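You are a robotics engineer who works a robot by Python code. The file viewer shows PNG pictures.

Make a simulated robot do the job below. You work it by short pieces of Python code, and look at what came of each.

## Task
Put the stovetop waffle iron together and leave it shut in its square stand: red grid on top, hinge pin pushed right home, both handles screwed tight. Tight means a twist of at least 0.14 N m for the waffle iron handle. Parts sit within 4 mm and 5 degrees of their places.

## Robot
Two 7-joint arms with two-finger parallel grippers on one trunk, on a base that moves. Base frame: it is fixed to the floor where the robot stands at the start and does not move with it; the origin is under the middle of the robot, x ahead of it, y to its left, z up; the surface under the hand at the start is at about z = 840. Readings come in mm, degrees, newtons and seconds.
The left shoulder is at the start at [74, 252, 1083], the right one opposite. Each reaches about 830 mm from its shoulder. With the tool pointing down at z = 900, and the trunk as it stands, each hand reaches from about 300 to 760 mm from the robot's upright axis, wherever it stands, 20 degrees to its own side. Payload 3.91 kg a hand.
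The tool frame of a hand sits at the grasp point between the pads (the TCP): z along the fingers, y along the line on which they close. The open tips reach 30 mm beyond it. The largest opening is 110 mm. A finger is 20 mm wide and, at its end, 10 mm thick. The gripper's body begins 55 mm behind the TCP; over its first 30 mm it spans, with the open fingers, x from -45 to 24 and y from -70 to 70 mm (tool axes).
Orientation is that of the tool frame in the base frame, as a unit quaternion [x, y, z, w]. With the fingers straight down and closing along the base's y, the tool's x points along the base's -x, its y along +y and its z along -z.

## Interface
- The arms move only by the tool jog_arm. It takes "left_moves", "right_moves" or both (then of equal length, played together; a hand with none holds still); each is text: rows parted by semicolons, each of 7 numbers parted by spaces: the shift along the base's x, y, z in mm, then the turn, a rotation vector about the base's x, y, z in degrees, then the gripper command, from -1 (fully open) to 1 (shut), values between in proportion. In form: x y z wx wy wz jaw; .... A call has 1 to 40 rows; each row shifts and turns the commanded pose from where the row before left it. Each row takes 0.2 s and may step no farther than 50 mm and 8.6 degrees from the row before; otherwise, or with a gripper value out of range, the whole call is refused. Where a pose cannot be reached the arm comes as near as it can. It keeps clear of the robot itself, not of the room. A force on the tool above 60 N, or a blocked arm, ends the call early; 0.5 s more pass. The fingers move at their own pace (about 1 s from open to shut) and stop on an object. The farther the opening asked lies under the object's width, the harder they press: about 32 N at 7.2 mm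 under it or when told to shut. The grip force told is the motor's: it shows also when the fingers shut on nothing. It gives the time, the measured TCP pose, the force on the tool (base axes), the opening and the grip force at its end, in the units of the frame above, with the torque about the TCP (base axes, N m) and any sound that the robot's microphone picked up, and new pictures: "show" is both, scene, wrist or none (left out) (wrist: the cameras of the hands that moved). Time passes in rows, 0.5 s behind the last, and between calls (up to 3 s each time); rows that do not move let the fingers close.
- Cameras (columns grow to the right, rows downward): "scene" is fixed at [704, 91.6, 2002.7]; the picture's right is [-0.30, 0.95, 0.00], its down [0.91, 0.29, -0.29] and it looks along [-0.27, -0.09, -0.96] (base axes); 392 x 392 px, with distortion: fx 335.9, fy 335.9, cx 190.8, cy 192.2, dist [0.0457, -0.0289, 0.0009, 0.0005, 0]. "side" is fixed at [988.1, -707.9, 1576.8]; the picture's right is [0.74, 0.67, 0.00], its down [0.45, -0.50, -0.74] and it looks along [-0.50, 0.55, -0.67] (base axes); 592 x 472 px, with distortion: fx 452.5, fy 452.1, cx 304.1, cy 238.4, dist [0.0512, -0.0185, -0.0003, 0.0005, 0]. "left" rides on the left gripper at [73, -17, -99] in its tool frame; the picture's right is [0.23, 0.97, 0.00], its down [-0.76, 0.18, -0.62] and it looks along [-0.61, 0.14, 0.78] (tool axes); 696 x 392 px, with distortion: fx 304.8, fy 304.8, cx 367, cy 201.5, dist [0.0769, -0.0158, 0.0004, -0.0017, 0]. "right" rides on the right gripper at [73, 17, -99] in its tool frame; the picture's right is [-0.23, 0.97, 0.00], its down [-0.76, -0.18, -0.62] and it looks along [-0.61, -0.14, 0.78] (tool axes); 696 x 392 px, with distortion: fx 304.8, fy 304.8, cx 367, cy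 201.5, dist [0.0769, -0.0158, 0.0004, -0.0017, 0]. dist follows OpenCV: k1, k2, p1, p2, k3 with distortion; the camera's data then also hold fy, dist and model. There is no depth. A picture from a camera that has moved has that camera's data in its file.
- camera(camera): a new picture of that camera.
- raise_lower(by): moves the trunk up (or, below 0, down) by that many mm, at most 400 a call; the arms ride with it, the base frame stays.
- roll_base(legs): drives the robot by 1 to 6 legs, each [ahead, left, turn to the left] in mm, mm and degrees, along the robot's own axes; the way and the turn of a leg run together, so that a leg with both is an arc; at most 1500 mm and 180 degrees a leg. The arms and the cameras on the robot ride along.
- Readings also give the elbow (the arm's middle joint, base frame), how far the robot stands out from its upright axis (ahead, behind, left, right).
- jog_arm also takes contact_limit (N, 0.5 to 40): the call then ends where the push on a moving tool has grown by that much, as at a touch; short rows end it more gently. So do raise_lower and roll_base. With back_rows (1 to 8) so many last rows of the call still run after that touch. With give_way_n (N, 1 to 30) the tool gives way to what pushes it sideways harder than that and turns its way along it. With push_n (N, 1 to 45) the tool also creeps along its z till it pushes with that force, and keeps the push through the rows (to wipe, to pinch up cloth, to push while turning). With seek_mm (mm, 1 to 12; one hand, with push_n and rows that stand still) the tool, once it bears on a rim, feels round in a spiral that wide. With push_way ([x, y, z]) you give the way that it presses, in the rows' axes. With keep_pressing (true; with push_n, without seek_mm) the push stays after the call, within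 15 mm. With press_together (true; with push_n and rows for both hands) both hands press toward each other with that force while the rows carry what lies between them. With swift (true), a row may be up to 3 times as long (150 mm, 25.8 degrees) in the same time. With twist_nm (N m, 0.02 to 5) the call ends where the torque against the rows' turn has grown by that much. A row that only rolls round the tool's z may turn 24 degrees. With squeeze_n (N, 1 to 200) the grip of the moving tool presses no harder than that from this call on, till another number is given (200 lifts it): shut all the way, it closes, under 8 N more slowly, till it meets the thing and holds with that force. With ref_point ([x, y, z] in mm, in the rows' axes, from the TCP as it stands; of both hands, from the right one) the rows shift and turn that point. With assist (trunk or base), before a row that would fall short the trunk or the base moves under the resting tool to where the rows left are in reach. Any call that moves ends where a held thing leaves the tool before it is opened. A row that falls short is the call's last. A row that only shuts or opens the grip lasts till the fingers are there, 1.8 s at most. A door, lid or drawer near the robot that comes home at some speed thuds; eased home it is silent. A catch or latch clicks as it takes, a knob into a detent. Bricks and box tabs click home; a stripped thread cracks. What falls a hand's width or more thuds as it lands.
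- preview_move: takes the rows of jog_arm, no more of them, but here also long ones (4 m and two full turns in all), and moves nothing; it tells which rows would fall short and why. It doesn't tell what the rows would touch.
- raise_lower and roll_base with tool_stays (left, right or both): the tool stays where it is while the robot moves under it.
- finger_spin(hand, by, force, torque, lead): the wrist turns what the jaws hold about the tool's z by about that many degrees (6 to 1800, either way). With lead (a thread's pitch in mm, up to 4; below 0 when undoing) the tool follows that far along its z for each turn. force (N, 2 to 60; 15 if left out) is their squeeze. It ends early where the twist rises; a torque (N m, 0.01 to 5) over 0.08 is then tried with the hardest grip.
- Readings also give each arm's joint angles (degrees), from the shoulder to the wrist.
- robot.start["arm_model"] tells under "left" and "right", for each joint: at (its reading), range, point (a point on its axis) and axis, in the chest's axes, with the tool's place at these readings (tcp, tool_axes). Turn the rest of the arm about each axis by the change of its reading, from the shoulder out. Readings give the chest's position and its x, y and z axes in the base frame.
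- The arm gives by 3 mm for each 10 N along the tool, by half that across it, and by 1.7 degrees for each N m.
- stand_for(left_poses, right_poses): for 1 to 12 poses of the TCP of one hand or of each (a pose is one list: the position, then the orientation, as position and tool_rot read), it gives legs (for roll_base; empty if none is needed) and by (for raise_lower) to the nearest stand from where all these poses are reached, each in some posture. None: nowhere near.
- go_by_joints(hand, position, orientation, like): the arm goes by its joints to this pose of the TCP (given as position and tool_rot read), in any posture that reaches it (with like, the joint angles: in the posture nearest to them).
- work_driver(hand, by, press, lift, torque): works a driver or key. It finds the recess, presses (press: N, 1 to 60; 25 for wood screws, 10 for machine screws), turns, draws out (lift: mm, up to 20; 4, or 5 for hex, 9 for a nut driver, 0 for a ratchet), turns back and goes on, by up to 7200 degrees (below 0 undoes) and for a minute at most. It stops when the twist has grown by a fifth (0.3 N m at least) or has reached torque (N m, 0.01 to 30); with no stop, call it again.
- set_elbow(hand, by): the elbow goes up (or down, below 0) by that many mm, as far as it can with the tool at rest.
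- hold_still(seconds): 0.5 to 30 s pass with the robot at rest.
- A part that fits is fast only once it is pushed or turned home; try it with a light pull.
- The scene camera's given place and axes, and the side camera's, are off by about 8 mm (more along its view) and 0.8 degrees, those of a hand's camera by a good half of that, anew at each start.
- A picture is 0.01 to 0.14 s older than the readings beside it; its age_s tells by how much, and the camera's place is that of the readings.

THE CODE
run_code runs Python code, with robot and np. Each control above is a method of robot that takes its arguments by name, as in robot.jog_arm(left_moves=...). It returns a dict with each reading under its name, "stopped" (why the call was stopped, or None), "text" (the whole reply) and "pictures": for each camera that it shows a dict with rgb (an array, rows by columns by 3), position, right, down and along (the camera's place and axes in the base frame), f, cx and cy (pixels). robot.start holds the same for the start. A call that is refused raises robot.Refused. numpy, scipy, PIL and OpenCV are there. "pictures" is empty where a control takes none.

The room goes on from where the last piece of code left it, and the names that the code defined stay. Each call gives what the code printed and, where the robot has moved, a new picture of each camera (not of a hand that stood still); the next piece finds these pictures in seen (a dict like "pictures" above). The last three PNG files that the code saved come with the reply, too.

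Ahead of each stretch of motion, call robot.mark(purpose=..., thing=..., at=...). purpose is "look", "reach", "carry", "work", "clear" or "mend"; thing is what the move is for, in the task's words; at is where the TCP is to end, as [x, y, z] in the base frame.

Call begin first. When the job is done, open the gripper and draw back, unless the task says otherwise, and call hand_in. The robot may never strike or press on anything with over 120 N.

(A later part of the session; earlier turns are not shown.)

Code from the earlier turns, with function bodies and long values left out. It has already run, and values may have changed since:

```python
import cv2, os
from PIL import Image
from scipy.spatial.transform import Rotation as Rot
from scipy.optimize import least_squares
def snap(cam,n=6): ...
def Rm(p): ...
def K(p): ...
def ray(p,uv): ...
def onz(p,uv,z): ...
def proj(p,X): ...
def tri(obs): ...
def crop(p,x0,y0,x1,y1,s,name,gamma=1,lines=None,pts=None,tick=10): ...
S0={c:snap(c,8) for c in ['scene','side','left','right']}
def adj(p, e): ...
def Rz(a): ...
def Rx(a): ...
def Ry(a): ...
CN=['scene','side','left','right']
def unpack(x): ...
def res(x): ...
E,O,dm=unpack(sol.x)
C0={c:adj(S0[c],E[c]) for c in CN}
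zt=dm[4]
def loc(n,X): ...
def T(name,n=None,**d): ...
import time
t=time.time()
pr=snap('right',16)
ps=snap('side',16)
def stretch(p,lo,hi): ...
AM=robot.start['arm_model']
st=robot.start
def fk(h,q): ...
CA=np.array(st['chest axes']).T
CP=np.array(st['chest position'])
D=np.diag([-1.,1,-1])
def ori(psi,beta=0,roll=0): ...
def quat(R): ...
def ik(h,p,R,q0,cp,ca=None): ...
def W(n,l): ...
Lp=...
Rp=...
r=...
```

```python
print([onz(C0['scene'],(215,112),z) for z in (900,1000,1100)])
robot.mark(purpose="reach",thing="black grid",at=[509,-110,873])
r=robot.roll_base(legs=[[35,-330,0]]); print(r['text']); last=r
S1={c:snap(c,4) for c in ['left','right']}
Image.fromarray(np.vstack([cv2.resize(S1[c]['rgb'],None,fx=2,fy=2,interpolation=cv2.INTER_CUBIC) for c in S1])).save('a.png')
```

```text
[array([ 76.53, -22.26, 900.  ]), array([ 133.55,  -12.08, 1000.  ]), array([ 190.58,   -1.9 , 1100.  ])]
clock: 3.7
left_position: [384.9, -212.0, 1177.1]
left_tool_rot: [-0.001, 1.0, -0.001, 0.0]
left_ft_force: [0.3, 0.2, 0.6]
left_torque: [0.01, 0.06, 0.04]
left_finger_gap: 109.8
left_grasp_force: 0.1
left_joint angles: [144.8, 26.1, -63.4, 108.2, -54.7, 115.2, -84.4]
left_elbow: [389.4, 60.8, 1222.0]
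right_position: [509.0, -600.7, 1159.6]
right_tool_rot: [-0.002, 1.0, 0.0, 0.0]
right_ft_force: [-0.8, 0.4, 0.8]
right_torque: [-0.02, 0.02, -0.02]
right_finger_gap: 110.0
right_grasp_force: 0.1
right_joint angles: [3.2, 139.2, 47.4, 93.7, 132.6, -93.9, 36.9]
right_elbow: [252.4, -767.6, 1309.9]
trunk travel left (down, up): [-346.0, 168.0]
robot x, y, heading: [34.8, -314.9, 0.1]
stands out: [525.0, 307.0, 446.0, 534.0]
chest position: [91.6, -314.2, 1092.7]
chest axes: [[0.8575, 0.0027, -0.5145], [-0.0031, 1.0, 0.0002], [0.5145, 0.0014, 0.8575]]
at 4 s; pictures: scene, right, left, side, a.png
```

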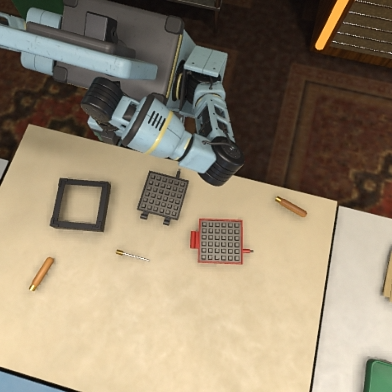

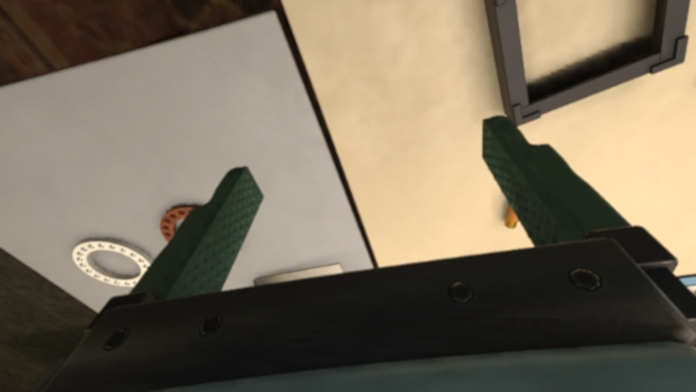

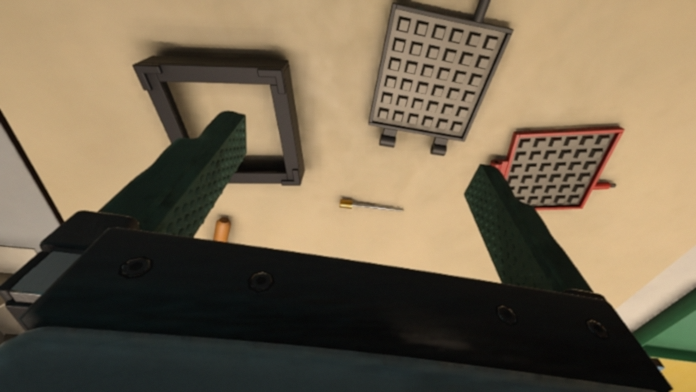

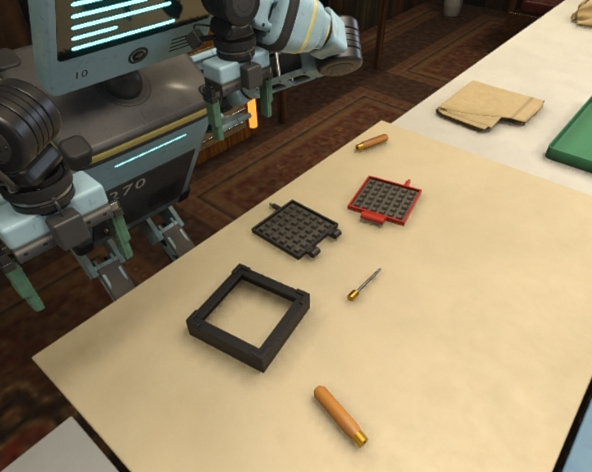

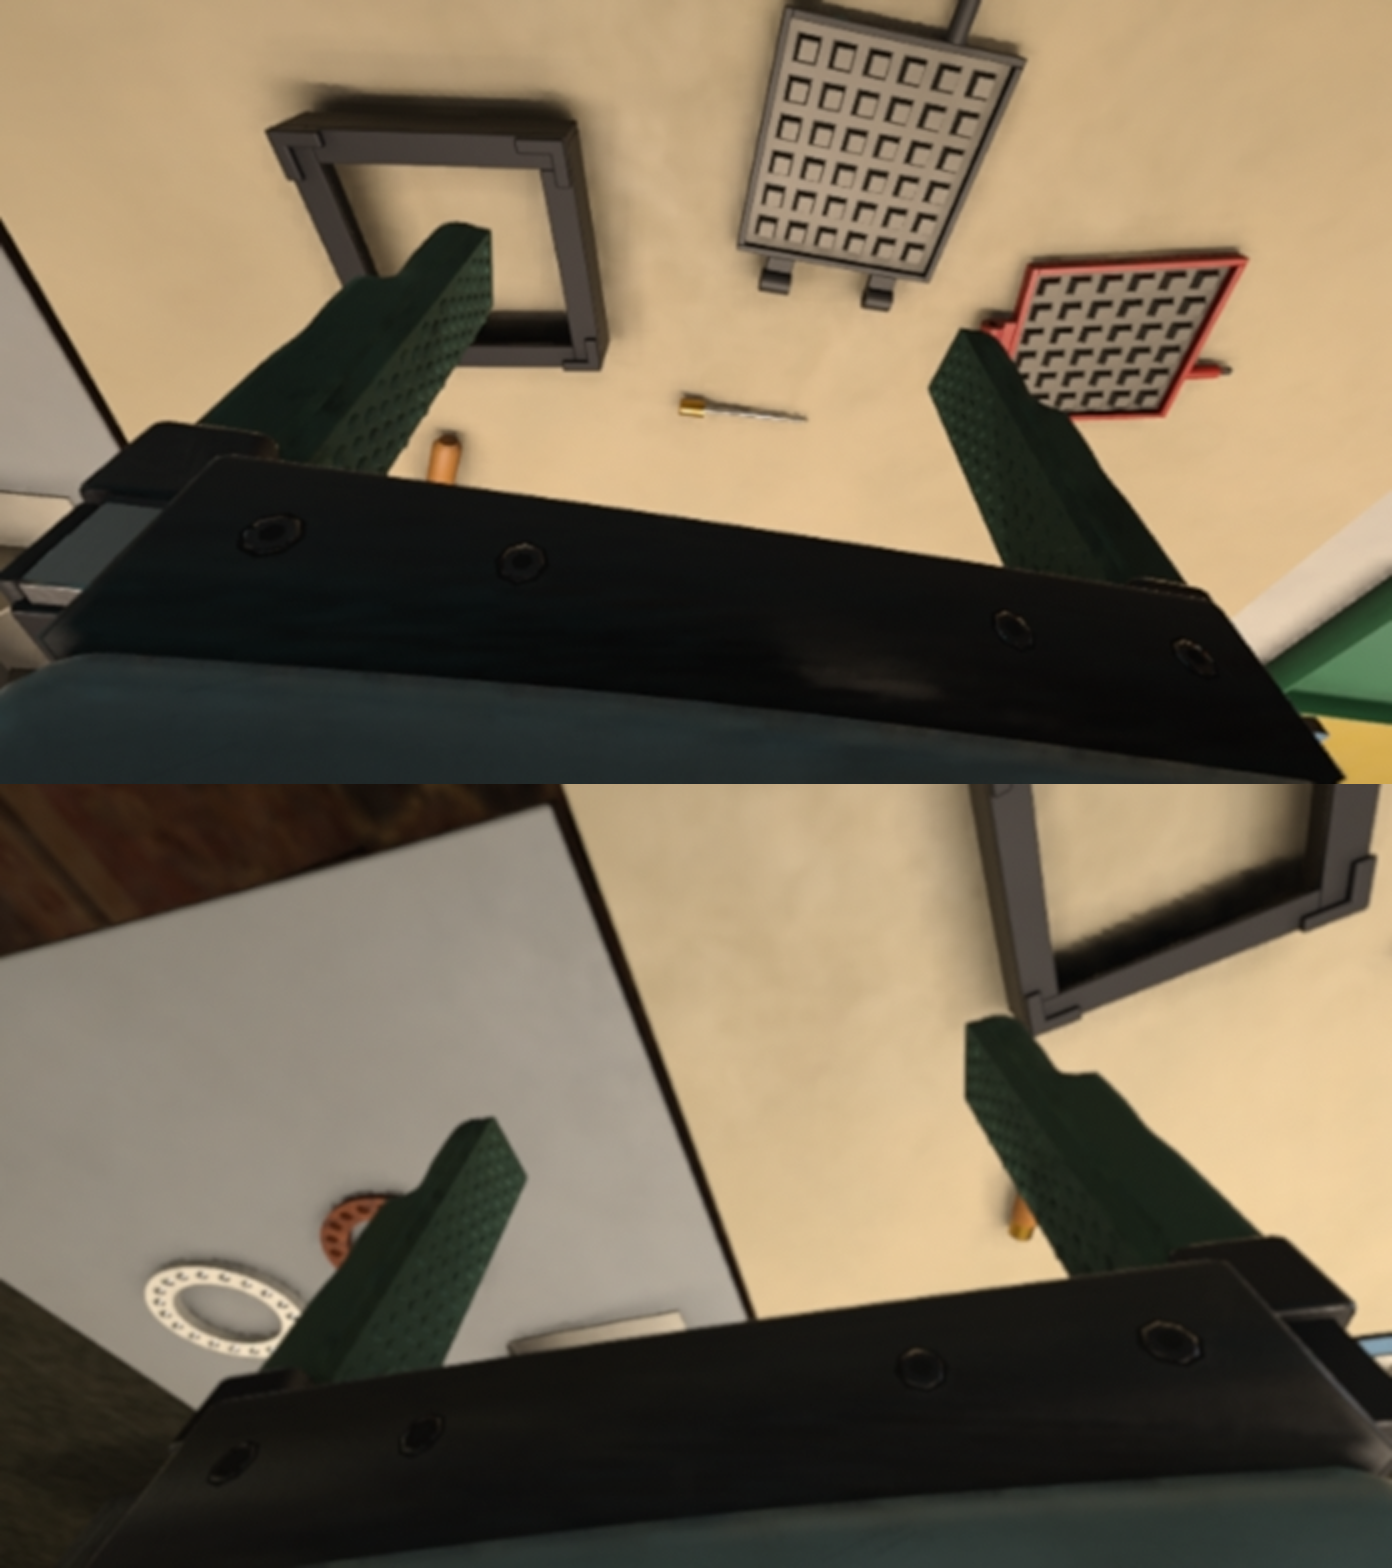

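```python
src='''
import numpy as np, cv2
from scipy.ndimage import map_coordinates, gaussian_filter
def box(x0,x1,y0,y1,z0,z1,solid=True): return ('b',np.array([x0,y0,z0],float),np.array([x1,y1,z1],float),solid)
def cyl(a,b,r0,r1=None,rings=(1,1)): return ('c',np.array(a,float),np.array(b,float),r0,r0 if r1 is None else r1,rings)
def seg(a,b): return ('s',np.array(a,float),np.array(b,float))
def sq(h,z): return [seg((-h,-h,z),(h,-h,z)),seg((h,-h,z),(h,h,z)),seg((h,h,z),(-h,h,z)),seg((-h,h,z),(-h,-h,z))]
def model(kind,V):
    g=lambda k:V[k][0]
    if kind in 'BR':
        w,H,hx,rk,zs=g('w'),g('H'),g('hx'),g('rk'),g('zs'); sy=g('sy'); hz=g('hz')
        m=[box(-w,w,-w,w,0,H),cyl((-w,sy,zs),(-g('sx'),sy,zs),g('rs'),rings=(0,1)),cyl((-g('sx'),sy,zs),(-g('tx'),sy,zs),g('rt'),rings=(0,1))]
        if kind=='B':
            a,b=g('ki'),g('ko')
            m+=[cyl((hx,a,hz),(hx,b,hz),rk),cyl((hx,-g('kc'),hz),(hx,-a,hz),rk),box(w,hx-4,a,b,g('l0'),g('l1')),box(w,hx-4,-b,-a,g('l0'),g('l1'))]
        else:
            a=g('kr'); m+=[cyl((hx,-a,hz),(hx,a,hz),rk),box(w,hx-4,-a,a,g('l0'),g('l1'))]
        return m
    if kind=='S':
        w,h,h2,gi,gl=g('ws'),g('hs'),g('hg'),g('gi'),g('gl')
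        m=[box(-w,w,-w,w,0,h)]+sq(g('wh'),h+.01)
        for a in(-1,1):
            for b in(-1,1):
                m.append(box(*sorted((a*gi,a*w)),*sorted((b*gl,b*w)),h,h2,'occ')); m.append(box(*sorted((a*gl,a*w)),*sorted((b*gi,b*w)),h,h2,'occ'))
                pl=[(w,w),(w,gl),(gi,gl),(gi,gi),(gl,gi),(gl,w),(w,w)]
                m+=[seg((a*p[0],b*p[1],h2),(a*q[0],b*q[1],h2)) for p,q in zip(pl[:-1],pl[1:])]
        return m
    if kind=='P':   # origin under the head, x toward the tip
        return [cyl((-g('ph'),0,0),(0,0,0),g('pr')),cyl((0,0,0),(g('pl')-6,0,0),g('ps'),rings=(0,0)),cyl((g('pl')-6,0,0),(g('pl'),0,0),g('ps'),1.2,rings=(0,1))]
    if kind=='H':   # origin at the bore's mouth, x out of it
        L=g('hl')
        return [cyl((-g('fl'),0,0),(0,0,0),g('fr'),rings=(0,1)),cyl((-g('fl')-10,0,0),(-g('fl'),0,0),g('hr'),g('fr'),rings=(0,0)),cyl((-L+5,0,0),(-g('fl')-10,0,0),g('hr'),rings=(0,0)),cyl((-L,0,0),(-L+5,0,0),g('br'),g('hr'),rings=(1,0))]
def pose_RT(v): return Rz(v[5])@Ry(v[4])@Rx(v[3]), np.array(v[:3])
def RT_pose(R,t):
    a=Rot.from_matrix(R).as_euler('ZYX',degrees=True); return np.r_[t,a[::-1]]
BE=[(i,i|b) for i in range(8) for b in(1,2,4) if not i&b]
CI=np.array([[i&1,(i>>1)&1,(i>>2)&1] for i in range(8)])
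def samples(m,m0,c):
    Ps=[];Ts=[]
    def line(a,b,L):
        n=max(2,int(L/4)); s=((np.arange(n)+.7)/(n+.4))[:,None]; Ps.append(a+(b-a)*s); Ts.append(np.tile((b-a)/np.linalg.norm(b-a),(n,1)))
    for p,p0 in zip(m,m0):
        if p[0]=='s': line(p[1],p[2],np.linalg.norm(p0[2]-p0[1]))
        elif p[0]=='b':
            if p[3]=='occ': continue
            C=p[1]+CI*(p[2]-p[1]); C0_=p0[1]+CI*(p0[2]-p0[1])
            for i,j in BE: line(C[i],C[j],np.abs(C0_[i]-C0_[j]).sum())
        else:
            _,a,b,r0,r1,rg=p; u=(b-a)/np.linalg.norm(b-a); d=c-a; ax=d@u; d=d-ax*u; n=np.linalg.norm(d); d=d/n; e=np.cross(u,d)
            cs=np.clip((r0+(r1-r0)*ax/np.linalg.norm(b-a))/n,-.999,.999); sn=np.sqrt(1-cs*cs)
            for s in(-1,1):
                k=cs*d+s*sn*e; line(a+r0*k,b+r1*k,2*np.linalg.norm(p0[2]-p0[1]))
            th=np.arange(16)[:,None]*np.pi/8
            for o,r,f in((a,r0,rg[0]),(b,r1,rg[1])):
                if f: Ps.append(o+r*(np.cos(th)*d+np.sin(th)*e)); Ts.append(-np.sin(th)*d+np.cos(th)*e)
    return np.concatenate(Ps),np.concatenate(Ts)
def hidden(m,P,c,eps=0.25):
    d=c-P; h=np.zeros(len(P),bool); d=np.where(np.abs(d)<1e-9,1e-9,d)
    for p in m:
        if p[0]=='b':
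            t0=(p[1]+eps-P)/d;t1=(p[2]-eps-P)/d; lo=np.minimum(t0,t1).max(1);hi=np.maximum(t0,t1).min(1); h|=(hi>np.maximum(lo,0))&(lo<1)
        elif p[0]=='c':
            a,b=p[1],p[2]; r=min(p[3],p[4])-eps; L=np.linalg.norm(b-a);u=(b-a)/L; o=P-a; oa=o@u;da=d@u; da=np.where(np.abs(da)<1e-9,1e-9,da); op=o-np.outer(oa,u);dp=d-np.outer(da,u)
            A=(dp*dp).sum(1);B=(op*dp).sum(1);Cc=(op*op).sum(1)-r*r;ds=B*B-A*Cc;s=np.sqrt(np.maximum(ds,0))
            t0=(eps-oa)/da;t1=(L-eps-oa)/da; lo=np.maximum((-B-s)/A,np.minimum(t0,t1));hi=np.minimum((-B+s)/A,np.maximum(t0,t1)); h|=(ds>0)&(hi>np.maximum(lo,0))&(lo<1)
    return h
def gripper(gap):
    a=gap/2; m=[box(-24,24,-62,62,-125,-55),box(-46,-20,-20,20,-120,-65),box(-48,48,-48,48,-250,-125)]
    for s in(-1,1): m+=[box(-11,11,*sorted((s*(a-.8),s*(a+14))),4,31.5),box(-11.5,11.5,*sorted((s*(a-.8),s*(a+19))),-60,9)]
    return m
def cam_of(im,V): return adj(adj(im['p'],V['E'+im['cam']]),V[im['id']]) if im['id'] in V else adj(im['p'],V['E'+im['cam']])
def edge_pts(im,name,V,V0,cam=None):
    cam=cam or cam_of(im,V); R,t=pose_RT(V[name]); c=R.T@(cam['position']-t)
    P,T=samples(model(name[0],V),model(name[0],V0),c); return P@R.T+t,T@R.T,cam
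def visible(im,P,cam,V):
    ok=((P-cam['position'])@cam['along'])>0.45*np.linalg.norm(P-cam['position'],axis=1)
    for n in im['objs']+im.get('occ',[]):
        R,t=pose_RT(V[n]); ok&=~hidden(model(n[0],V),(P-t)@R,R.T@(cam['position']-t))
    for (t,R,gap) in im['hands'].values(): ok&=~hidden(gripper(gap),(P-t)@R,R.T@(cam['position']-t),0 if im['cam'] in('left','right') else -4)
    return ok
def match(im,name,V,V0,rad,thr=7):
    P,T,cam=edge_pts(im,name,V,V0); ok=visible(im,P,cam,V); q=proj(cam,P); tq=proj(cam,P+T)-q
    n=np.stack([-tq[:,1],tq[:,0]],1); n/=np.linalg.norm(n,axis=1)[:,None]+1e-9; Hh,Ww=im['p']['rgb'].shape[:2]
    ok&=(q[:,0]>3)&(q[:,0]<Ww-4)&(q[:,1]>3)&(q[:,1]<Hh-4); idx=np.where(ok)[0]
    if len(idx)==0: return idx,q[idx],n[idx],np.zeros(0)
    if 'f' not in im: im['f']=gaussian_filter(im['p']['rgb'].astype(float),(0.5,0.5,0))
    s=np.arange(-rad-.5,rad+.51,0.25); X=q[idx,None]+n[idx,None]*s[None,:,None]
    I=np.stack([map_coordinates(im['f'][...,k],[X[...,1],X[...,0]],order=3,mode='nearest') for k in range(3)],-1)
    G=np.linalg.norm(I[:,2:]-I[:,:-2],axis=2)*2/1.73; s=s[1:-1]; j=G.argmax(1); r=np.arange(len(j)); good=(j>0)&(j<len(s)-1)&(G[r,j]>thr); j=np.clip(j,1,len(s)-2)
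    a,b,c=G[r,j-1],G[r,j],G[r,j+1]; off=s[j]+0.25*0.5*(a-c)/(a-2*b+c-1e-9)
    tg=q[idx]+n[idx]*off[:,None]
    # drop a point if another visible, parallel model edge lies close by and this one is not the outline
    dq=q[idx][None]-q[idx][:,None]; dn=np.einsum('ijk,ik->ij',dq,n[idx]); dt=np.sqrt(np.maximum((dq**2).sum(2)-dn**2,0)); par=np.abs(n[idx]@n[idx].T)>.9
    sc=cam['f']/np.linalg.norm(P[idx]-cam['position'],axis=1)
    near=(par&(dt<2.6*sc[:,None])&(np.abs(dn)>.35)&(np.abs(dn)<rad+1.5)&(np.abs(idx[None]-idx[:,None])>1)).any(1)
    R,t=pose_RT(V[name]); m=model(name[0],V); N3=(n[idx,0:1]*cam['right']+n[idx,1:2]*cam['down'])*0.4; cl=R.T@(cam['position']-t)
    far=lambda Q:((cam['position']+(Q-cam['position'])*3)-t)@R
    outline=~(hidden(m,far(P[idx]+N3),cl,0)&hidden(m,far(P[idx]-N3),cl,0))
    good&=outline|~near
    w=np.clip(b/25,.3,1)
    return idx[good],tg[good],n[idx][good],w[good]
def fit(ims,free,rads=(3,2,1.5),only=None,verbose=True):
    V0={k:v.copy() for k,v in V.items()}
    for rad in rads:
        M=[(im,n)+match(im,n,V,V0,rad) for im in ims for n in im['objs'] if only is None or n in only]; M=[m for m in M if len(m[2])]
        def blk(m,Vv):
            im,n,idx,tg,nn,w=m; P,_,cam=edge_pts(im,n,Vv,V0); return ((proj(cam,P[idx])-tg)*nn).sum(1)*w/0.8
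        def pri(Vv): return np.concatenate([(Vv[k]-PR[k][0])/PR[k][1] for k in free if k in PR]+[np.atleast_1d(f(Vv)) for f in EXTRA]+[np.zeros(1)])
        cols=[(k,i) for k in free for i in range(len(V[k]))]
        for it in range(3):
            rs=[blk(m,V) for m in M]; rp=pri(V); r=np.concatenate(rs+[rp]); off=np.r_[0,np.cumsum([len(x) for x in rs])].astype(int)
            if it==0:
              J=np.zeros((len(r),len(cols)))
              for ci,(k,i) in enumerate(cols):
                V2=dict(V); V2[k]=V[k].copy(); V2[k][i]+=1e-3
                for mi,m in enumerate(M):
                    if k in('E'+m[0]['cam'],m[0]['id'],m[1]) or (len(V[k])==1 and m[1][0] in DK.get(k,'')): J[off[mi]:off[mi+1],ci]=(blk(m,V2)-rs[mi])/1e-3
                J[off[-1]:,ci]=(pri(V2)-rp)/1e-3
            dx=np.zeros(len(cols))
            for _ in range(5):
                w=np.ones(len(r)); e=(r+J@dx)[:off[-1]]; w[:off[-1]]=1/(1+(e/(0.3*rad))**2)
                Hs=J.T@(J*w[:,None])+1e-4*np.eye(len(cols)); dx=-np.linalg.solve(Hs,J.T@(w*r))
            for ci,(k,i) in enumerate(cols): V[k]=V[k].copy(); V[k][i]+=dx[ci]
    sd=np.sqrt(np.diag(np.linalg.inv(Hs)))
    if verbose:
        print(' '.join('%s/%s:%d,%.2f'%(m[0]['id'],m[1],len(x),np.median(np.abs(x))*.8) for m,x in zip(M,rs)))
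        print(' '.join('%s=%.2f'%(k,V[k][0]) for k in free if len(V[k])==1))
        for k in free:
            if len(V[k])>1 and not k.startswith('i'): print(k,V[k],'+-',sd[[c[0]==k for c in cols]])
def show(im,box_,s,name,gamma=.7,objs=None,tick=20):
    x0,y0,x1,y1=box_; crop(im['p'],x0,y0,x1,y1,s,name,gamma,tick=tick); I=np.array(Image.open(name))
    for n in (im['objs'] if objs is None else objs):
        P,T,cam=edge_pts(im,n,V,V); ok=visible(im,P,cam,V)
        for q in proj(cam,P[ok]): cv2.circle(I,(int(((q[0]-x0+.5)*s-.5)*16),int(((q[1]-y0+.5)*s-.5)*16)),20,(0,255,0),-1,cv2.LINE_AA,4)
    Image.fromarray(I).save(name)
def hand(r,h): return np.array(r[h+'_position'],float),Rot.from_quat(r[h+'_tool_rot']).as_matrix(),r[h+'_finger_gap']
def addim(cam,p,r,objs,occ=()):
    im=dict(cam=cam,p=p,objs=list(objs),occ=list(occ),id='i%d%s'%(len(IMS),cam[:2]),hands={h:hand(r,h) for h in('left','right')}); IMS.append(im)
    if cam in('left','right'): V[im['id']]=np.zeros(6); PR[im['id']]=(np.zeros(6),np.array([.4,.4,.4,.1,.1,.1]))
    return im
'''
exec(src)
V={};PR={};IMS=[];DK={}
for kinds,dd in (('BR',dict(w=75,H=13,hx=94.5,hz=13,rk=8,zs=6.5,sy=30,sx=100.5,tx=112.3,rs=6,rt=3,ki=30,ko=50,kc=52,kr=29,l0=3,l1=10)),('S',dict(ws=85,hs=40,hg=44,gi=77,gl=57,wh=66)),('P',dict(ph=21,pr=7.5,pl=97,ps=3)),('H',dict(hl=114,fl=16,fr=9.5,hr=12,br=8))):
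    for k,v in dd.items(): V[k]=np.array([float(v)]); PR[k]=(V[k].copy(),1.0); DK[k]=kinds
DIMS=list(DK)
for c in CN:
    s=1 if c in('scene','side') else .55
    V['E'+c]=E[c].copy(); PR['E'+c]=(np.zeros(6),np.array([5,5,8,.5,.5,.5])*s)
V['zt']=np.array([zt]); PR['zt']=(np.array([840.]),3)
for n in 'SBR': V[n+'0']=np.array([O[n][0],O[n][1],zt,0,0,O[n][2]])
V['P0']=np.array([653.9,-178.3,848.5,0,3,92.2]); V['H1']=np.array([854,-418,853,0,0,-9.]); V['H2']=np.array([313,271,853,0,0,-104.])
def flat(Vv):
    r=[]
    for n in('S0','B0','R0'): r+=[(Vv[n][2]-Vv['zt'][0])/.05,Vv[n][3]/.02,Vv[n][4]/.02]
    for n in('H1','H2'): r+=[(Vv[n][2]-Vv['zt'][0]-Vv['hr'][0])/.1,Vv[n][3]/.02,Vv[n][4]/.05]
    r+=[(Vv['P0'][2]-Vv['zt'][0]-Vv['pr'][0])/.1,Vv['P0'][3]/.02,(Vv['P0'][4]-1.5)/2]
    return np.array(r)
EXTRA=[flat]
ALL=['S0','B0','R0','P0','H1','H2']
for c in CN: addim(c,S0[c],st,ALL)
for c in S1: addim(c,S1[c],last,ALL)
t=time.time()
fit(IMS,['E'+c for c in CN]+ALL+['zt']+DIMS+[im['id'] for im in IMS if im['id'] in V]); print(time.time()-t)
show(IMS[4],(120,0,640,250),3,'a.png'); show(IMS[2],(100,0,600,250),3,'b.png'); show(IMS[3],(200,0,696,280),3,'c.png')
```

```text
i0sc/S0:354,0.16 i0sc/B0:258,0.09 i0sc/R0:381,0.26 i0sc/P0:52,0.40 i0sc/H1:125,0.15 i0sc/H2:119,0.08 i1si/S0:356,0.08 i1si/B0:272,0.15 i1si/R0:213,0.13 i1si/P0:53,0.21 i1si/H1:131,0.06 i1si/H2:104,0.13 i2le/S0:152,0.12 i2le/B0:121,0.10 i2le/R0:176,0.13 i2le/H1:107,0.07 i2le/H2:132,0.10 i3ri/S0:363,0.11 i3ri/B0:123,0.18 i3ri/R0:115,0.15 i3ri/P0:21,0.90 i3ri/H1:135,0.17 i4le/S0:292,0.11 i4le/B0:220,0.20 i4le/R0:127,0.10 i4le/P0:53,0.41 i4le/H1:39,0.22 i5ri/S0:206,0.10 i5ri/H1:33,0.11
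zt=840.55 w=74.73 H=12.38 hx=93.87 hz=13.26 rk=8.61 zs=6.28 sy=29.89 sx=100.09 tx=111.29 rs=6.34 rt=3.29 ki=30.26 ko=49.89 kc=52.30 kr=28.98 l0=3.89 l1=11.59 ws=85.64 hs=38.45 hg=43.92 gi=77.39 gl=56.76 wh=66.26 ph=21.33 pr=7.16 pl=96.88 ps=2.49 hl=114.91 fl=15.48 fr=9.46 hr=12.38 br=7.54
Escene [ 1.07 -2.18  2.03  0.24  0.49 -0.18] +- [3.   3.48 2.44 0.17 0.13 0.1 ]
Eside [ 1.94  6.93 -0.53  0.42 -0.15 -0.08] +- [2.49 2.2  2.33 0.06 0.1  0.09]
Eleft [-0.47  2.   -1.91 -0.13  0.08 -0.34] +- [1.85 1.79 2.15 0.1  0.09 0.11]
Eright [ 0.36 -1.99 -1.68 -0.06 -0.07  0.54] +- [1.84 1.81 2.12 0.11 0.1  0.11]
S0 [ 542.3  -370.7   840.54   -0.     -0.01   12.6 ] +- [2.08 1.81 1.88 0.02 0.02 0.11]
B0 [ 420.2  -112.53  840.57   -0.     -0.      2.24] +- [2.08 1.81 1.88 0.02 0.02 0.12]
R0 [516.77 127.44 840.55  -0.    -0.   -74.71] +- [2.17 1.89 1.88 0.02 0.02 0.13]
P0 [ 654.58 -178.26  847.71    0.      1.53   93.67] +- [2.12 1.9  1.89 0.02 0.65 0.48]
H1 [ 853.37 -418.48  852.9     0.     -0.01   -9.89] +- [2.25 1.93 1.88 0.02 0.05 0.19]
H2 [ 313.25  272.51  852.9     0.     -0.01 -104.57] +- [2.25 2.09 1.88 0.02 0.05 0.2 ]
7.3290791511535645
at 4 s; pictures: a.png, b.png, c.png
```

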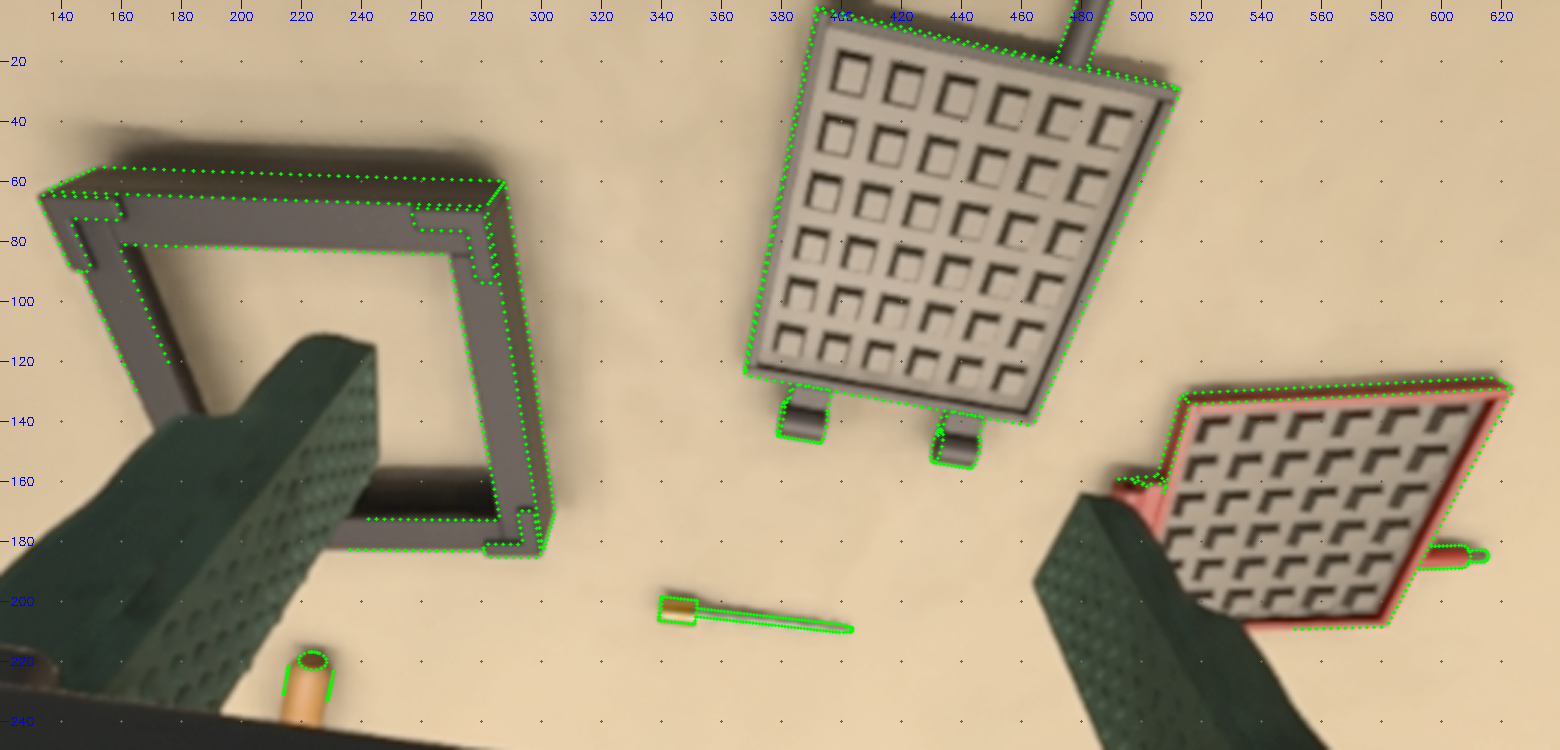

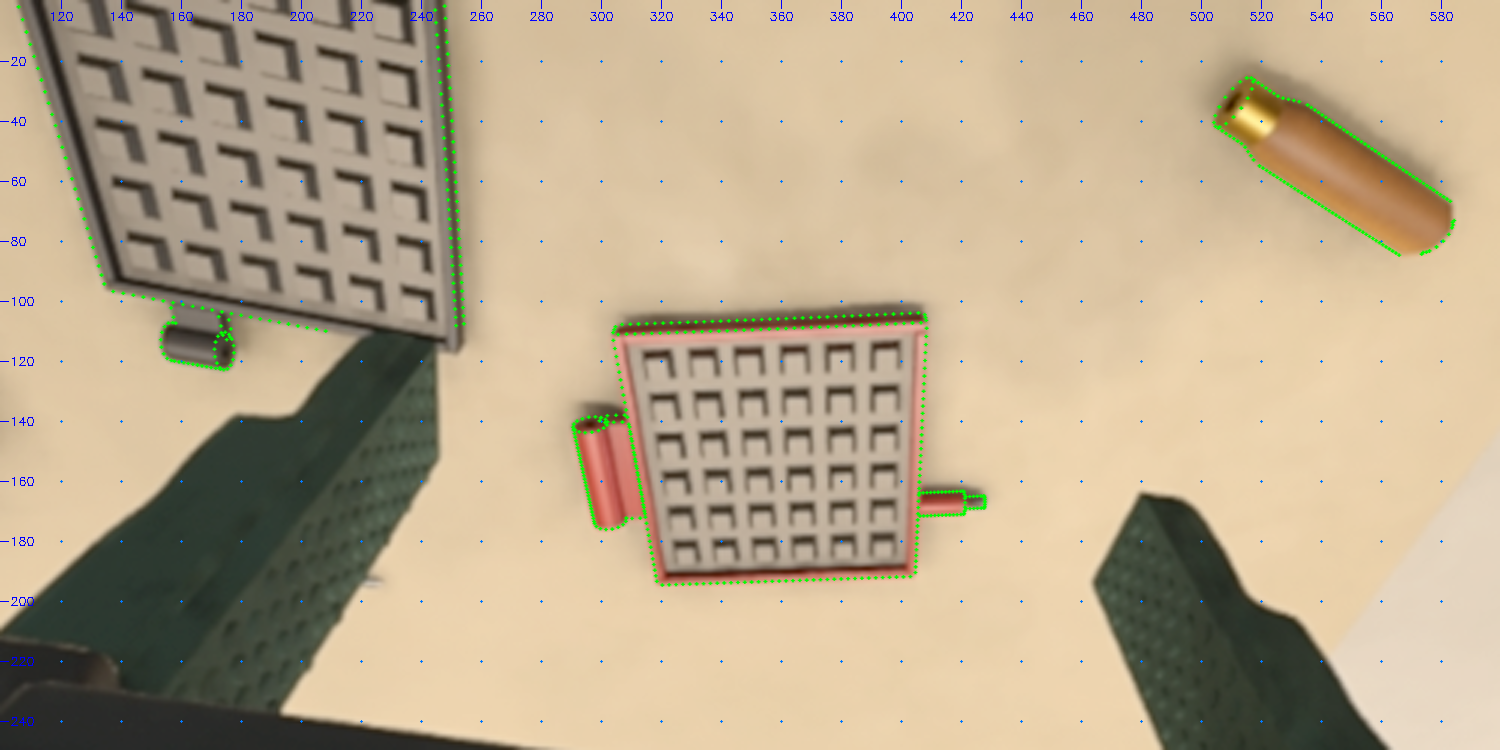

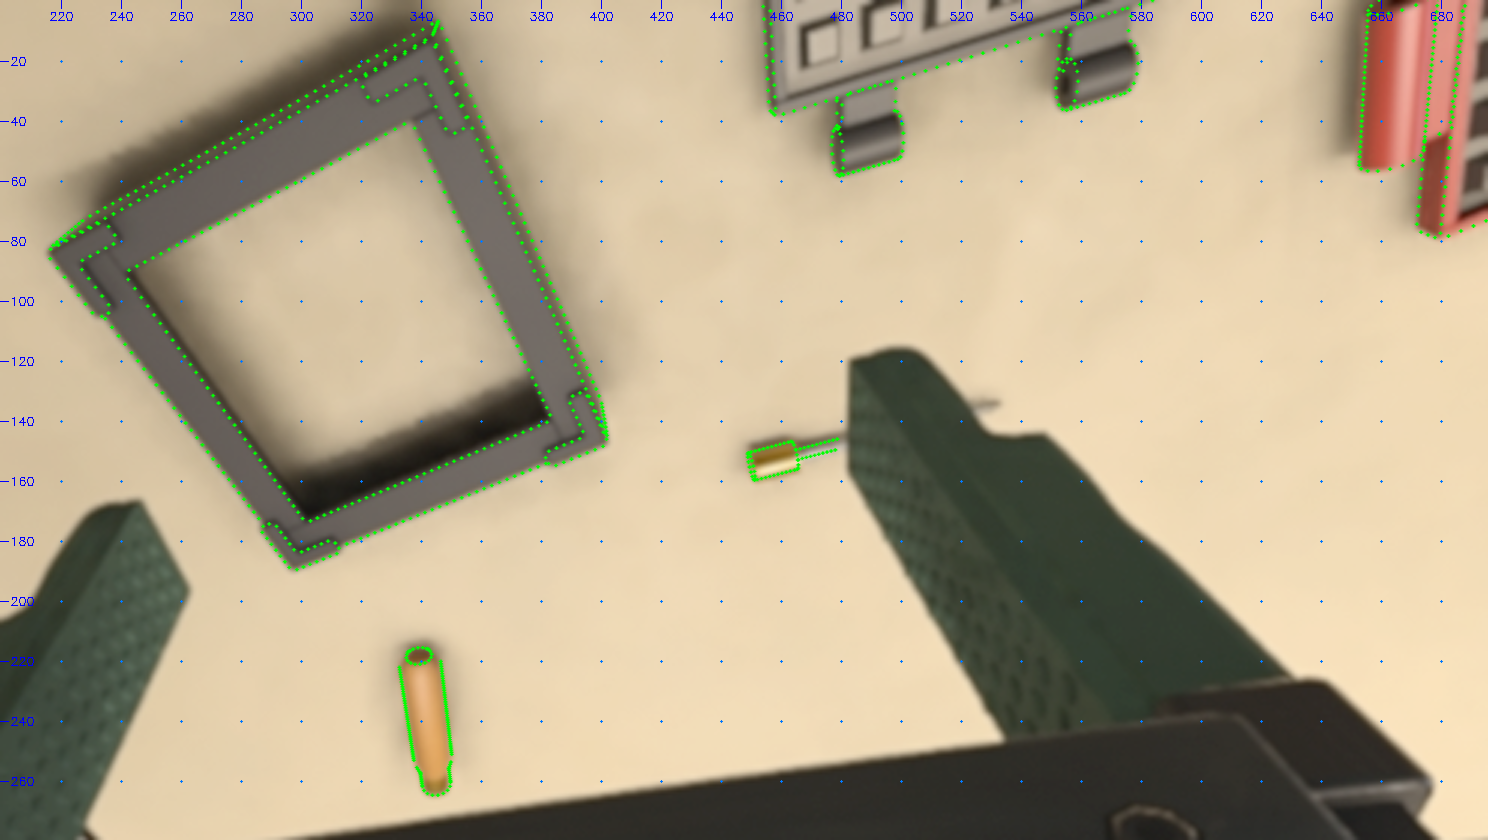

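```python
a=[]
for nm,(c,b) in enumerate([('left',(215,100,265,175)),('left',(450,150,500,225)),('right',(470,105,520,180)),('right',(225,155,275,230))]):
    crop(S0[c],*b,8,'t.png',0.6); a.append(np.array(Image.open('t.png')))
os.remove('t.png'); Image.fromarray(np.hstack(a)).save('a.png')
TIP={'left':[((244.5,115),(1,-1)),((245.5,152),(-1,-1)),((480.5,164),(1,1)),((464.3,193.5),(-1,1))],'right':[((482.7,119),(1,1)),((482,157),(-1,1)),((247,166),(1,-1)),((263.5,196.5),(-1,-1))]}
for im in IMS[2:]:
    h=im['cam']; t,R,g=im['hands'][h]; cam=cam_of(im,V); print(h,'given mount',R.T@(im['p']['position']-t),'fit',R.T@(cam['position']-t),R.T@im['p']['along']*100)
    for uv,(sx,sy) in TIP[h]:
        o=R.T@(cam['position']-t); d=R.T@ray(cam,uv); print('  ',o+d*(30-o[2])/d[2],o+d*(sy*g/2-o[1])/d[1])
def fmt(rows): return '; '.join(' '.join('%.3f'%x for x in r) for r in rows)
def jaw(w): return float(np.clip(1-2*w/110,-1,1))
def prev(**k):
    kw={}
    for h,L in k.items():
        p,R,g=hand(last,h); rows=[]
        for p2,R2 in L:
            rows.append(np.r_[p2-p,np.degrees(Rot.from_matrix(R2@R.T).as_rotvec()),-1]); p,R=np.array(p2,float),R2
        kw[h+'_moves']=fmt(rows)
    print(robot.preview_move(**kw)['text'])
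def W(n,l):
    R,t=pose_RT(V[n]); return R@np.array(l,float)+t
prev(left=[(W('B0',[90,0,120]),ori(2.2)),(W('B0',[90,0,32]),ori(2.2)),(W('S0',[90,0,100]),ori(12.6)),(W('S0',[90,0,70]),ori(12.6))],right=[(W('B0',[-88,30,120]),ori(2.2)),(W('B0',[-88,30,31]),ori(2.2)),(W('S0',[-88,30,100]),ori(12.6)),(W('S0',[-88,30,70]),ori(12.6))])
```

```text
left given mount [ 74.4  -18.   -98.36] fit [  73.93  -18.25 -101.12] [-60.71  14.28  78.16]
   [  8.24 -58.15  30.  ] [ 13.59 -54.9   19.32]
   [-10.63 -58.18  30.  ] [ -3.68 -54.9   19.22]
   [ 8.31 55.04 30.  ] [ 8.44 54.9  29.75]
   [-10.47  54.94  30.  ] [-10.42  54.9   29.93]
right given mount [ 72.2  17.5 -98.8] fit [ 74.63  18.37 -98.95] [-60.82 -14.    78.13]
   [ 8.7 55.2 30. ] [ 9.05 55.   29.31]
   [-10.84  55.24  30.  ] [-10.28  55.    29.16]
   [  8.65 -57.15  30.  ] [ 10.53 -55.    26.33]
   [-10.61 -57.41  30.  ] [ -7.9  -55.    25.89]
left given mount [ 74.43 -16.85 -98.07] fit [  73.93  -17.34 -100.82] [-60.63  14.37  78.22]
   [  8.23 -57.13  30.  ] [ 11.92 -54.9   22.66]
   [-10.61 -57.15  30.  ] [ -5.82 -54.9   22.6 ]
   [ 8.4  55.84 30.  ] [ 9.24 54.9  28.32]
   [-10.35  55.76  30.  ] [-9.36 54.9  28.46]
right given mount [ 72.54  16.19 -99.4 ] fit [ 75.06  17.22 -99.37] [-60.78 -14.23  78.12]
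   [ 9.03 53.99 30.  ] [ 7.22 55.   33.54]
   [-10.55  53.99  30.  ] [-12.89  55.    33.55]
   [  9.21 -58.66  30.  ] [ 12.38 -55.    23.76]
   [-10.09 -58.95  30.  ] [ -5.68 -55.    23.3 ]
right hand would fall short: row 1, 2, 3, 4 (row 1: joint 2 at its end (1 is at the shoulder); short by 389.0 mm and 2.0 degrees; another posture of the arm reaches the last pose; with assist the robot looks for a place from which the rows are in reach)
at 4 s; pictures: scene, side, a.png
```

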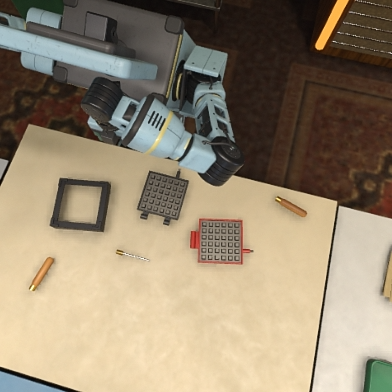

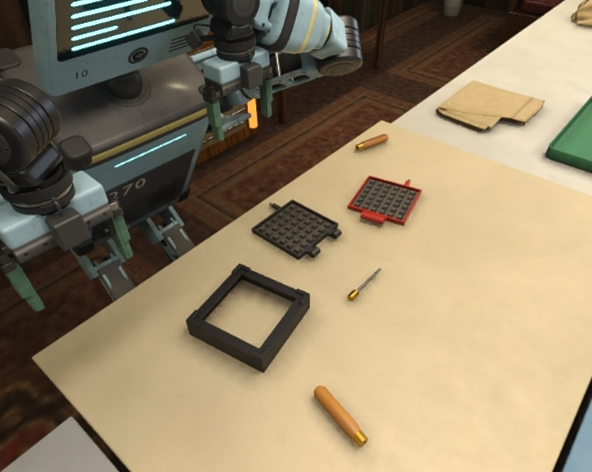

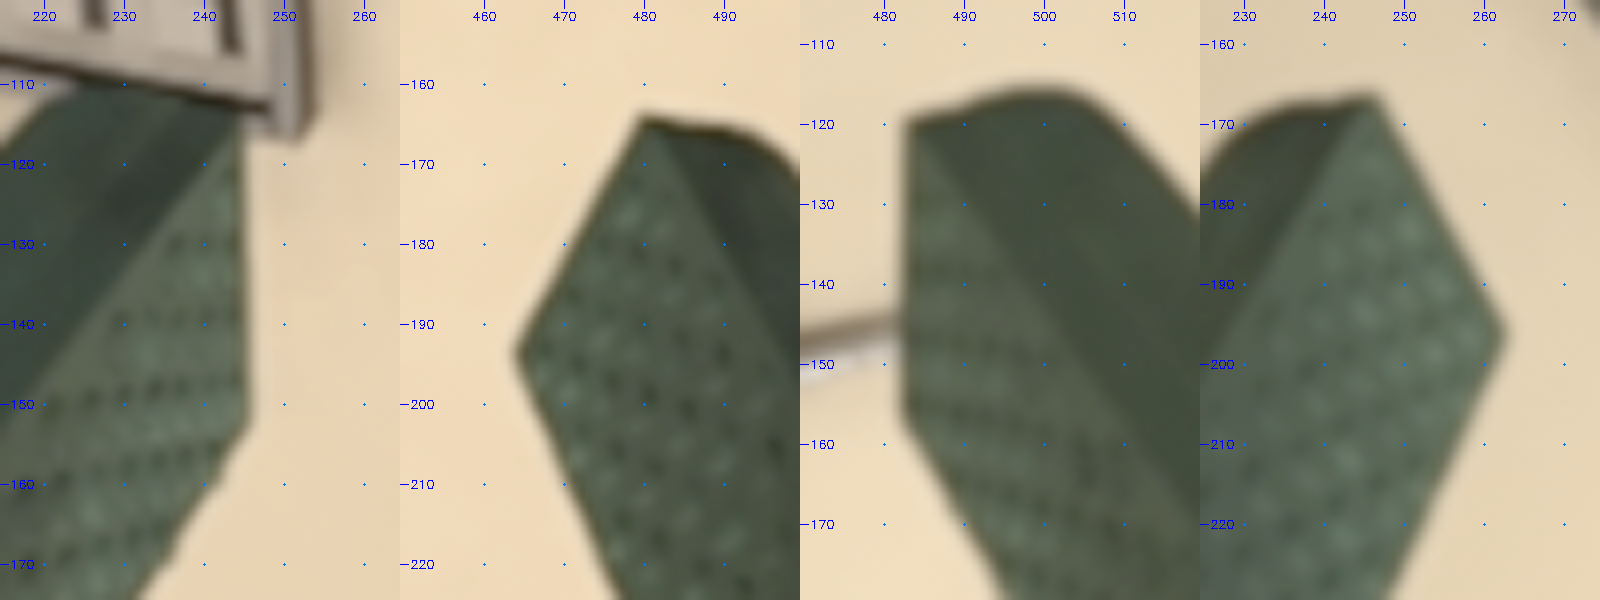

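```python
src2='''
from scipy.spatial.transform import Slerp
def orth(R):
    U,_,Vt=np.linalg.svd(R); return U@Vt
MT={'left':np.array([73.3,-17.2,-98.7]),'right':np.array([72.9,17.,-99.])}
MR={'left':orth(np.array([[.2272,.9738,0],[-.7608,.1775,-.6243],[-.6079,.1418,.7812]])),'right':orth(np.array([[-.2272,.9738,0],[-.7608,-.1775,-.6243],[-.6079,-.1418,.7812]]))}
def fuse(im):
    h=im['cam']; t,R,g=im['hands'][h]; p=im['p']; im['raw']=(t,R,np.array(p['position']),Rm(p))
    Rc=orth(Rm(p).T@MR[h]); R2=orth(R+Rc); t2=(t+p['position']-R2@MT[h])/2
    im['hands'][h]=(t2,R2,g); q=dict(p); q['position']=t2+R2@MT[h]; q['right'],q['down'],q['along']=MR[h]@R2.T; im['p']=q
HP={}
def look(cams,objs,occ=(),n=4):
    out=[]
    for c in cams:
        im=addim(c,snap(c,n),last,objs,occ)
        if c in MT: fuse(im); HP[c]=im['hands'][c]
        out.append(im)
    return out
def cur(h): return HP[h] if h in HP else hand(last,h)
def tips(Vv):
    r=[]; wf,dy,zf=Vv['tip']
    for h in TIP:
        q=dict(S0[h]); q['position']=MT[h]; q['right'],q['down'],q['along']=MR[h]; q=adj(q,Vv['E'+h])
        for uv,(sx,sy) in TIP[h]: r+=list((proj(q,[sx*wf,sy*(55+dy),zf])-uv)/.6)
    return np.array(r)
GAP={'left':110,'right':110}
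def brief(r):
    s='t=%.1f stopped=%s'%(r['clock'],r['stopped'])
    for h in('left','right'):
        p,R,g=hand(r,h); s+='\\n %s p%s z%s y%s gap %.1f grip %.1f F%s T%s q%s'%(h[0],p,R[:,2].round(3),R[:,1].round(3),g,r[h+'_grasp_force'],r[h+'_ft_force'],r[h+'_torque'],np.round(r[h+'_joint angles']).astype(int))
    for l in r['text'].split('\\n'):
        if l.split(':')[0] not in st: s+='\\n '+l
    print(s+' chest%s'%r['chest position'])
def done(r,hs=('left','right'),quiet=False):
    global last
    last=r
    for h in hs: HP.pop(h,None)
    if not quiet: brief(r)
    return r
def rows_of(poses):
    return [np.r_[b[0]-a[0],np.degrees(Rot.from_matrix(b[1]@a[1].T).as_rotvec()),jaw(b[2])] for a,b in zip(poses[:-1],poses[1:])]
def plan(v=42,w=8.2,sm=2.0,**k):
    Wp={}
    for h,L in k.items():
        p,R,_=cur(h); a=[(p,R,GAP[h])]
        for x in L: a.append((np.array(x[0],float) if x[0] is not None else a[-1][0],x[1] if x[1] is not None else a[-1][1],x[2] if len(x)>2 else a[-1][2]))
        Wp[h]=a
    dur=np.max([[max(np.linalg.norm(b[0]-a[0])/v,np.degrees(Rot.from_matrix(b[1]@a[1].T).magnitude())/w,abs(b[2]-a[2])/25,1e-3) for a,b in zip(A[:-1],A[1:])] for A in Wp.values()],0)
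    T=np.r_[0,np.cumsum(dur)]; n=int(np.ceil(T[-1]+sm)); T*=(n-sm)/T[-1]; out={}
    for h,A in Wp.items():
        sl=Slerp(T,Rot.from_matrix([a[1] for a in A])); Pp=np.array([a[0] for a in A]); G=[a[2] for a in A]; ps=[]
        for i in range(n+1):
            ts=np.clip(i-np.linspace(0,sm,15),0,T[-1]-1e-9)
            ps.append((np.array([np.interp(ts,T,Pp[:,j]).mean() for j in range(3)]),sl(ts).mean().as_matrix(),np.interp(min(i,T[-1]),T,G)))
        out[h]=ps
    return out
def run(ps,dry=False,quiet=False,**opt):
    R={h:rows_of(p) for h,p in ps.items()}; n=len(next(iter(R.values())))
    if dry:
        k=int(np.ceil(n/40)); R={h:rows_of(p[:-1:k]+[p[-1]]) for h,p in ps.items()}
        print(n,'rows:',robot.preview_move(**{h+'_moves':fmt(r) for h,r in R.items()})['text']); return
    for i in range(0,n,40):
        r=robot.jog_arm(**{h+'_moves':fmt(x[i:i+40]) for h,x in R.items()},**opt)
        for h in ps: GAP[h]=ps[h][min(i+40,n)][2]
        if r['stopped']: break
    return done(r,list(ps),quiet)
def step(quiet=False,n=1,opt={},**k):
    kw={}
    for h,x in k.items():
        x=list(x)
        if len(x) in(1,4,7): GAP[h]=x.pop()
        x=np.r_[x,np.zeros(6-len(x))]; kw[h+'_moves']=fmt([np.r_[x/n,jaw(GAP[h])]]*n)
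    return done(robot.jog_arm(**kw,**opt),list(k),quiet)
'''
exec(src2)
for im in IMS[2:]: fuse(im)
V['tip']=np.array([9.5,0,30]); PR['tip']=(V['tip'].copy(),np.array([.5,.5,.7]))
EXTRA=[flat,tips]
CAMS=['E'+c for c in CN]
ids=lambda ims:[im['id'] for im in ims if im['id'] in V]
fit(IMS,CAMS+ALL+['zt','tip']+DIMS+ids(IMS),rads=(2,1.5))
robot.mark(purpose="reach",thing="black grid",at=list(W('B0',[92,-1.2,32]).round()))
run(plan(left=[(W('B0',[90,-1.2,130]),ori(2.2)),(W('B0',[92,-1.2,72]),ori(2.2))]))
im,=look(['left'],ALL); show(im,(100,0,696,300),2.5,'a.png')
```

```text
i0sc/S0:351,0.16 i0sc/B0:257,0.10 i0sc/R0:374,0.26 i0sc/P0:142,0.33 i0sc/H1:123,0.14 i0sc/H2:121,0.08 i1si/S0:355,0.08 i1si/B0:271,0.15 i1si/R0:215,0.13 i1si/P0:139,0.36 i1si/H1:129,0.06 i1si/H2:103,0.14 i2le/S0:151,0.12 i2le/B0:119,0.09 i2le/R0:170,0.11 i2le/H1:85,0.06 i2le/H2:130,0.12 i3ri/S0:359,0.10 i3ri/B0:116,0.18 i3ri/R0:112,0.16 i3ri/P0:41,0.18 i3ri/H1:133,0.16 i4le/S0:293,0.11 i4le/B0:189,0.17 i4le/R0:148,0.10 i4le/P0:143,0.24 i4le/H1:62,0.14 i5ri/S0:210,0.10 i5ri/H1:16,0.09
zt=838.45 w=74.76 H=12.27 hx=93.96 hz=13.23 rk=8.60 zs=6.23 sy=29.87 sx=100.00 tx=111.18 rs=6.32 rt=3.28 ki=30.25 ko=49.88 kc=52.31 kr=28.97 l0=3.85 l1=11.59 ws=85.66 hs=38.39 hg=43.83 gi=77.42 gl=56.76 wh=66.26 ph=21.13 pr=7.42 pl=96.62 ps=0.08 hl=114.82 fl=15.53 fr=9.41 hr=12.40 br=7.53
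Escene [ 2.65 -1.68  4.23  0.26  0.51 -0.14] +- [2.67 3.28 1.58 0.16 0.13 0.07]
Eside [ 3.57  7.55  1.32  0.44 -0.11 -0.05] +- [1.64 1.54 1.39 0.06 0.08 0.07]
Eleft [ 0.97 -0.09 -0.19 -0.17  0.02 -0.27] +- [0.27 0.5  1.12 0.09 0.08 0.08]
Eright [ 1.86 -2.45  0.15 -0.12 -0.09  0.61] +- [0.29 0.52 1.12 0.11 0.09 0.08]
S0 [ 542.39 -369.37  838.44   -0.     -0.     12.65] +- [0.81 0.4  1.25 0.02 0.02 0.09]
B0 [ 419.97 -111.25  838.46   -0.     -0.      2.3 ] +- [0.73 0.36 1.25 0.02 0.02 0.1 ]
R0 [516.42 128.89 838.45  -0.    -0.   -74.67] +- [0.88 0.58 1.25 0.02 0.02 0.11]
P0 [ 654.5  -176.97  845.88   -0.      0.71   93.81] +- [0.91 0.7  1.26 0.02 0.33 0.24]
H1 [ 853.41 -416.76  850.81    0.     -0.01   -9.77] +- [1.19 0.71 1.25 0.02 0.05 0.18]
H2 [ 312.84  273.55  850.82   -0.     -0.01 -104.53] +- [0.89 0.87 1.25 0.02 0.05 0.19]
tip [ 9.38  0.4  29.68] +- [0.13 0.4  0.66]
t=6.1 stopped=None
 l p[ 513.2 -109.4  910.5] z[-0.  0. -1.] y[-0.04  1.    0.  ] gap 109.8 grip 0.1 F[-0.2, 0.2, -1.2] T[-0.04, -0.02, 0.0] q[ 123   46  -90  112  -88   91 -112]
 r p[ 509.2 -600.6 1159.6] z[ 0.  0. -1.] y[-0.  1.  0.] gap 110.0 grip 0.0 F[-0.1, -0.3, -0.9] T[0.03, 0.01, 0.0] q[  3 139  47  94 132 -94  37]
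 left joints allow a turn about the tool's z of: [60.0, -280.0] chest[90.6, -315.5, 1095.0]
at 6 s; pictures: scene, left, side, a.png
```

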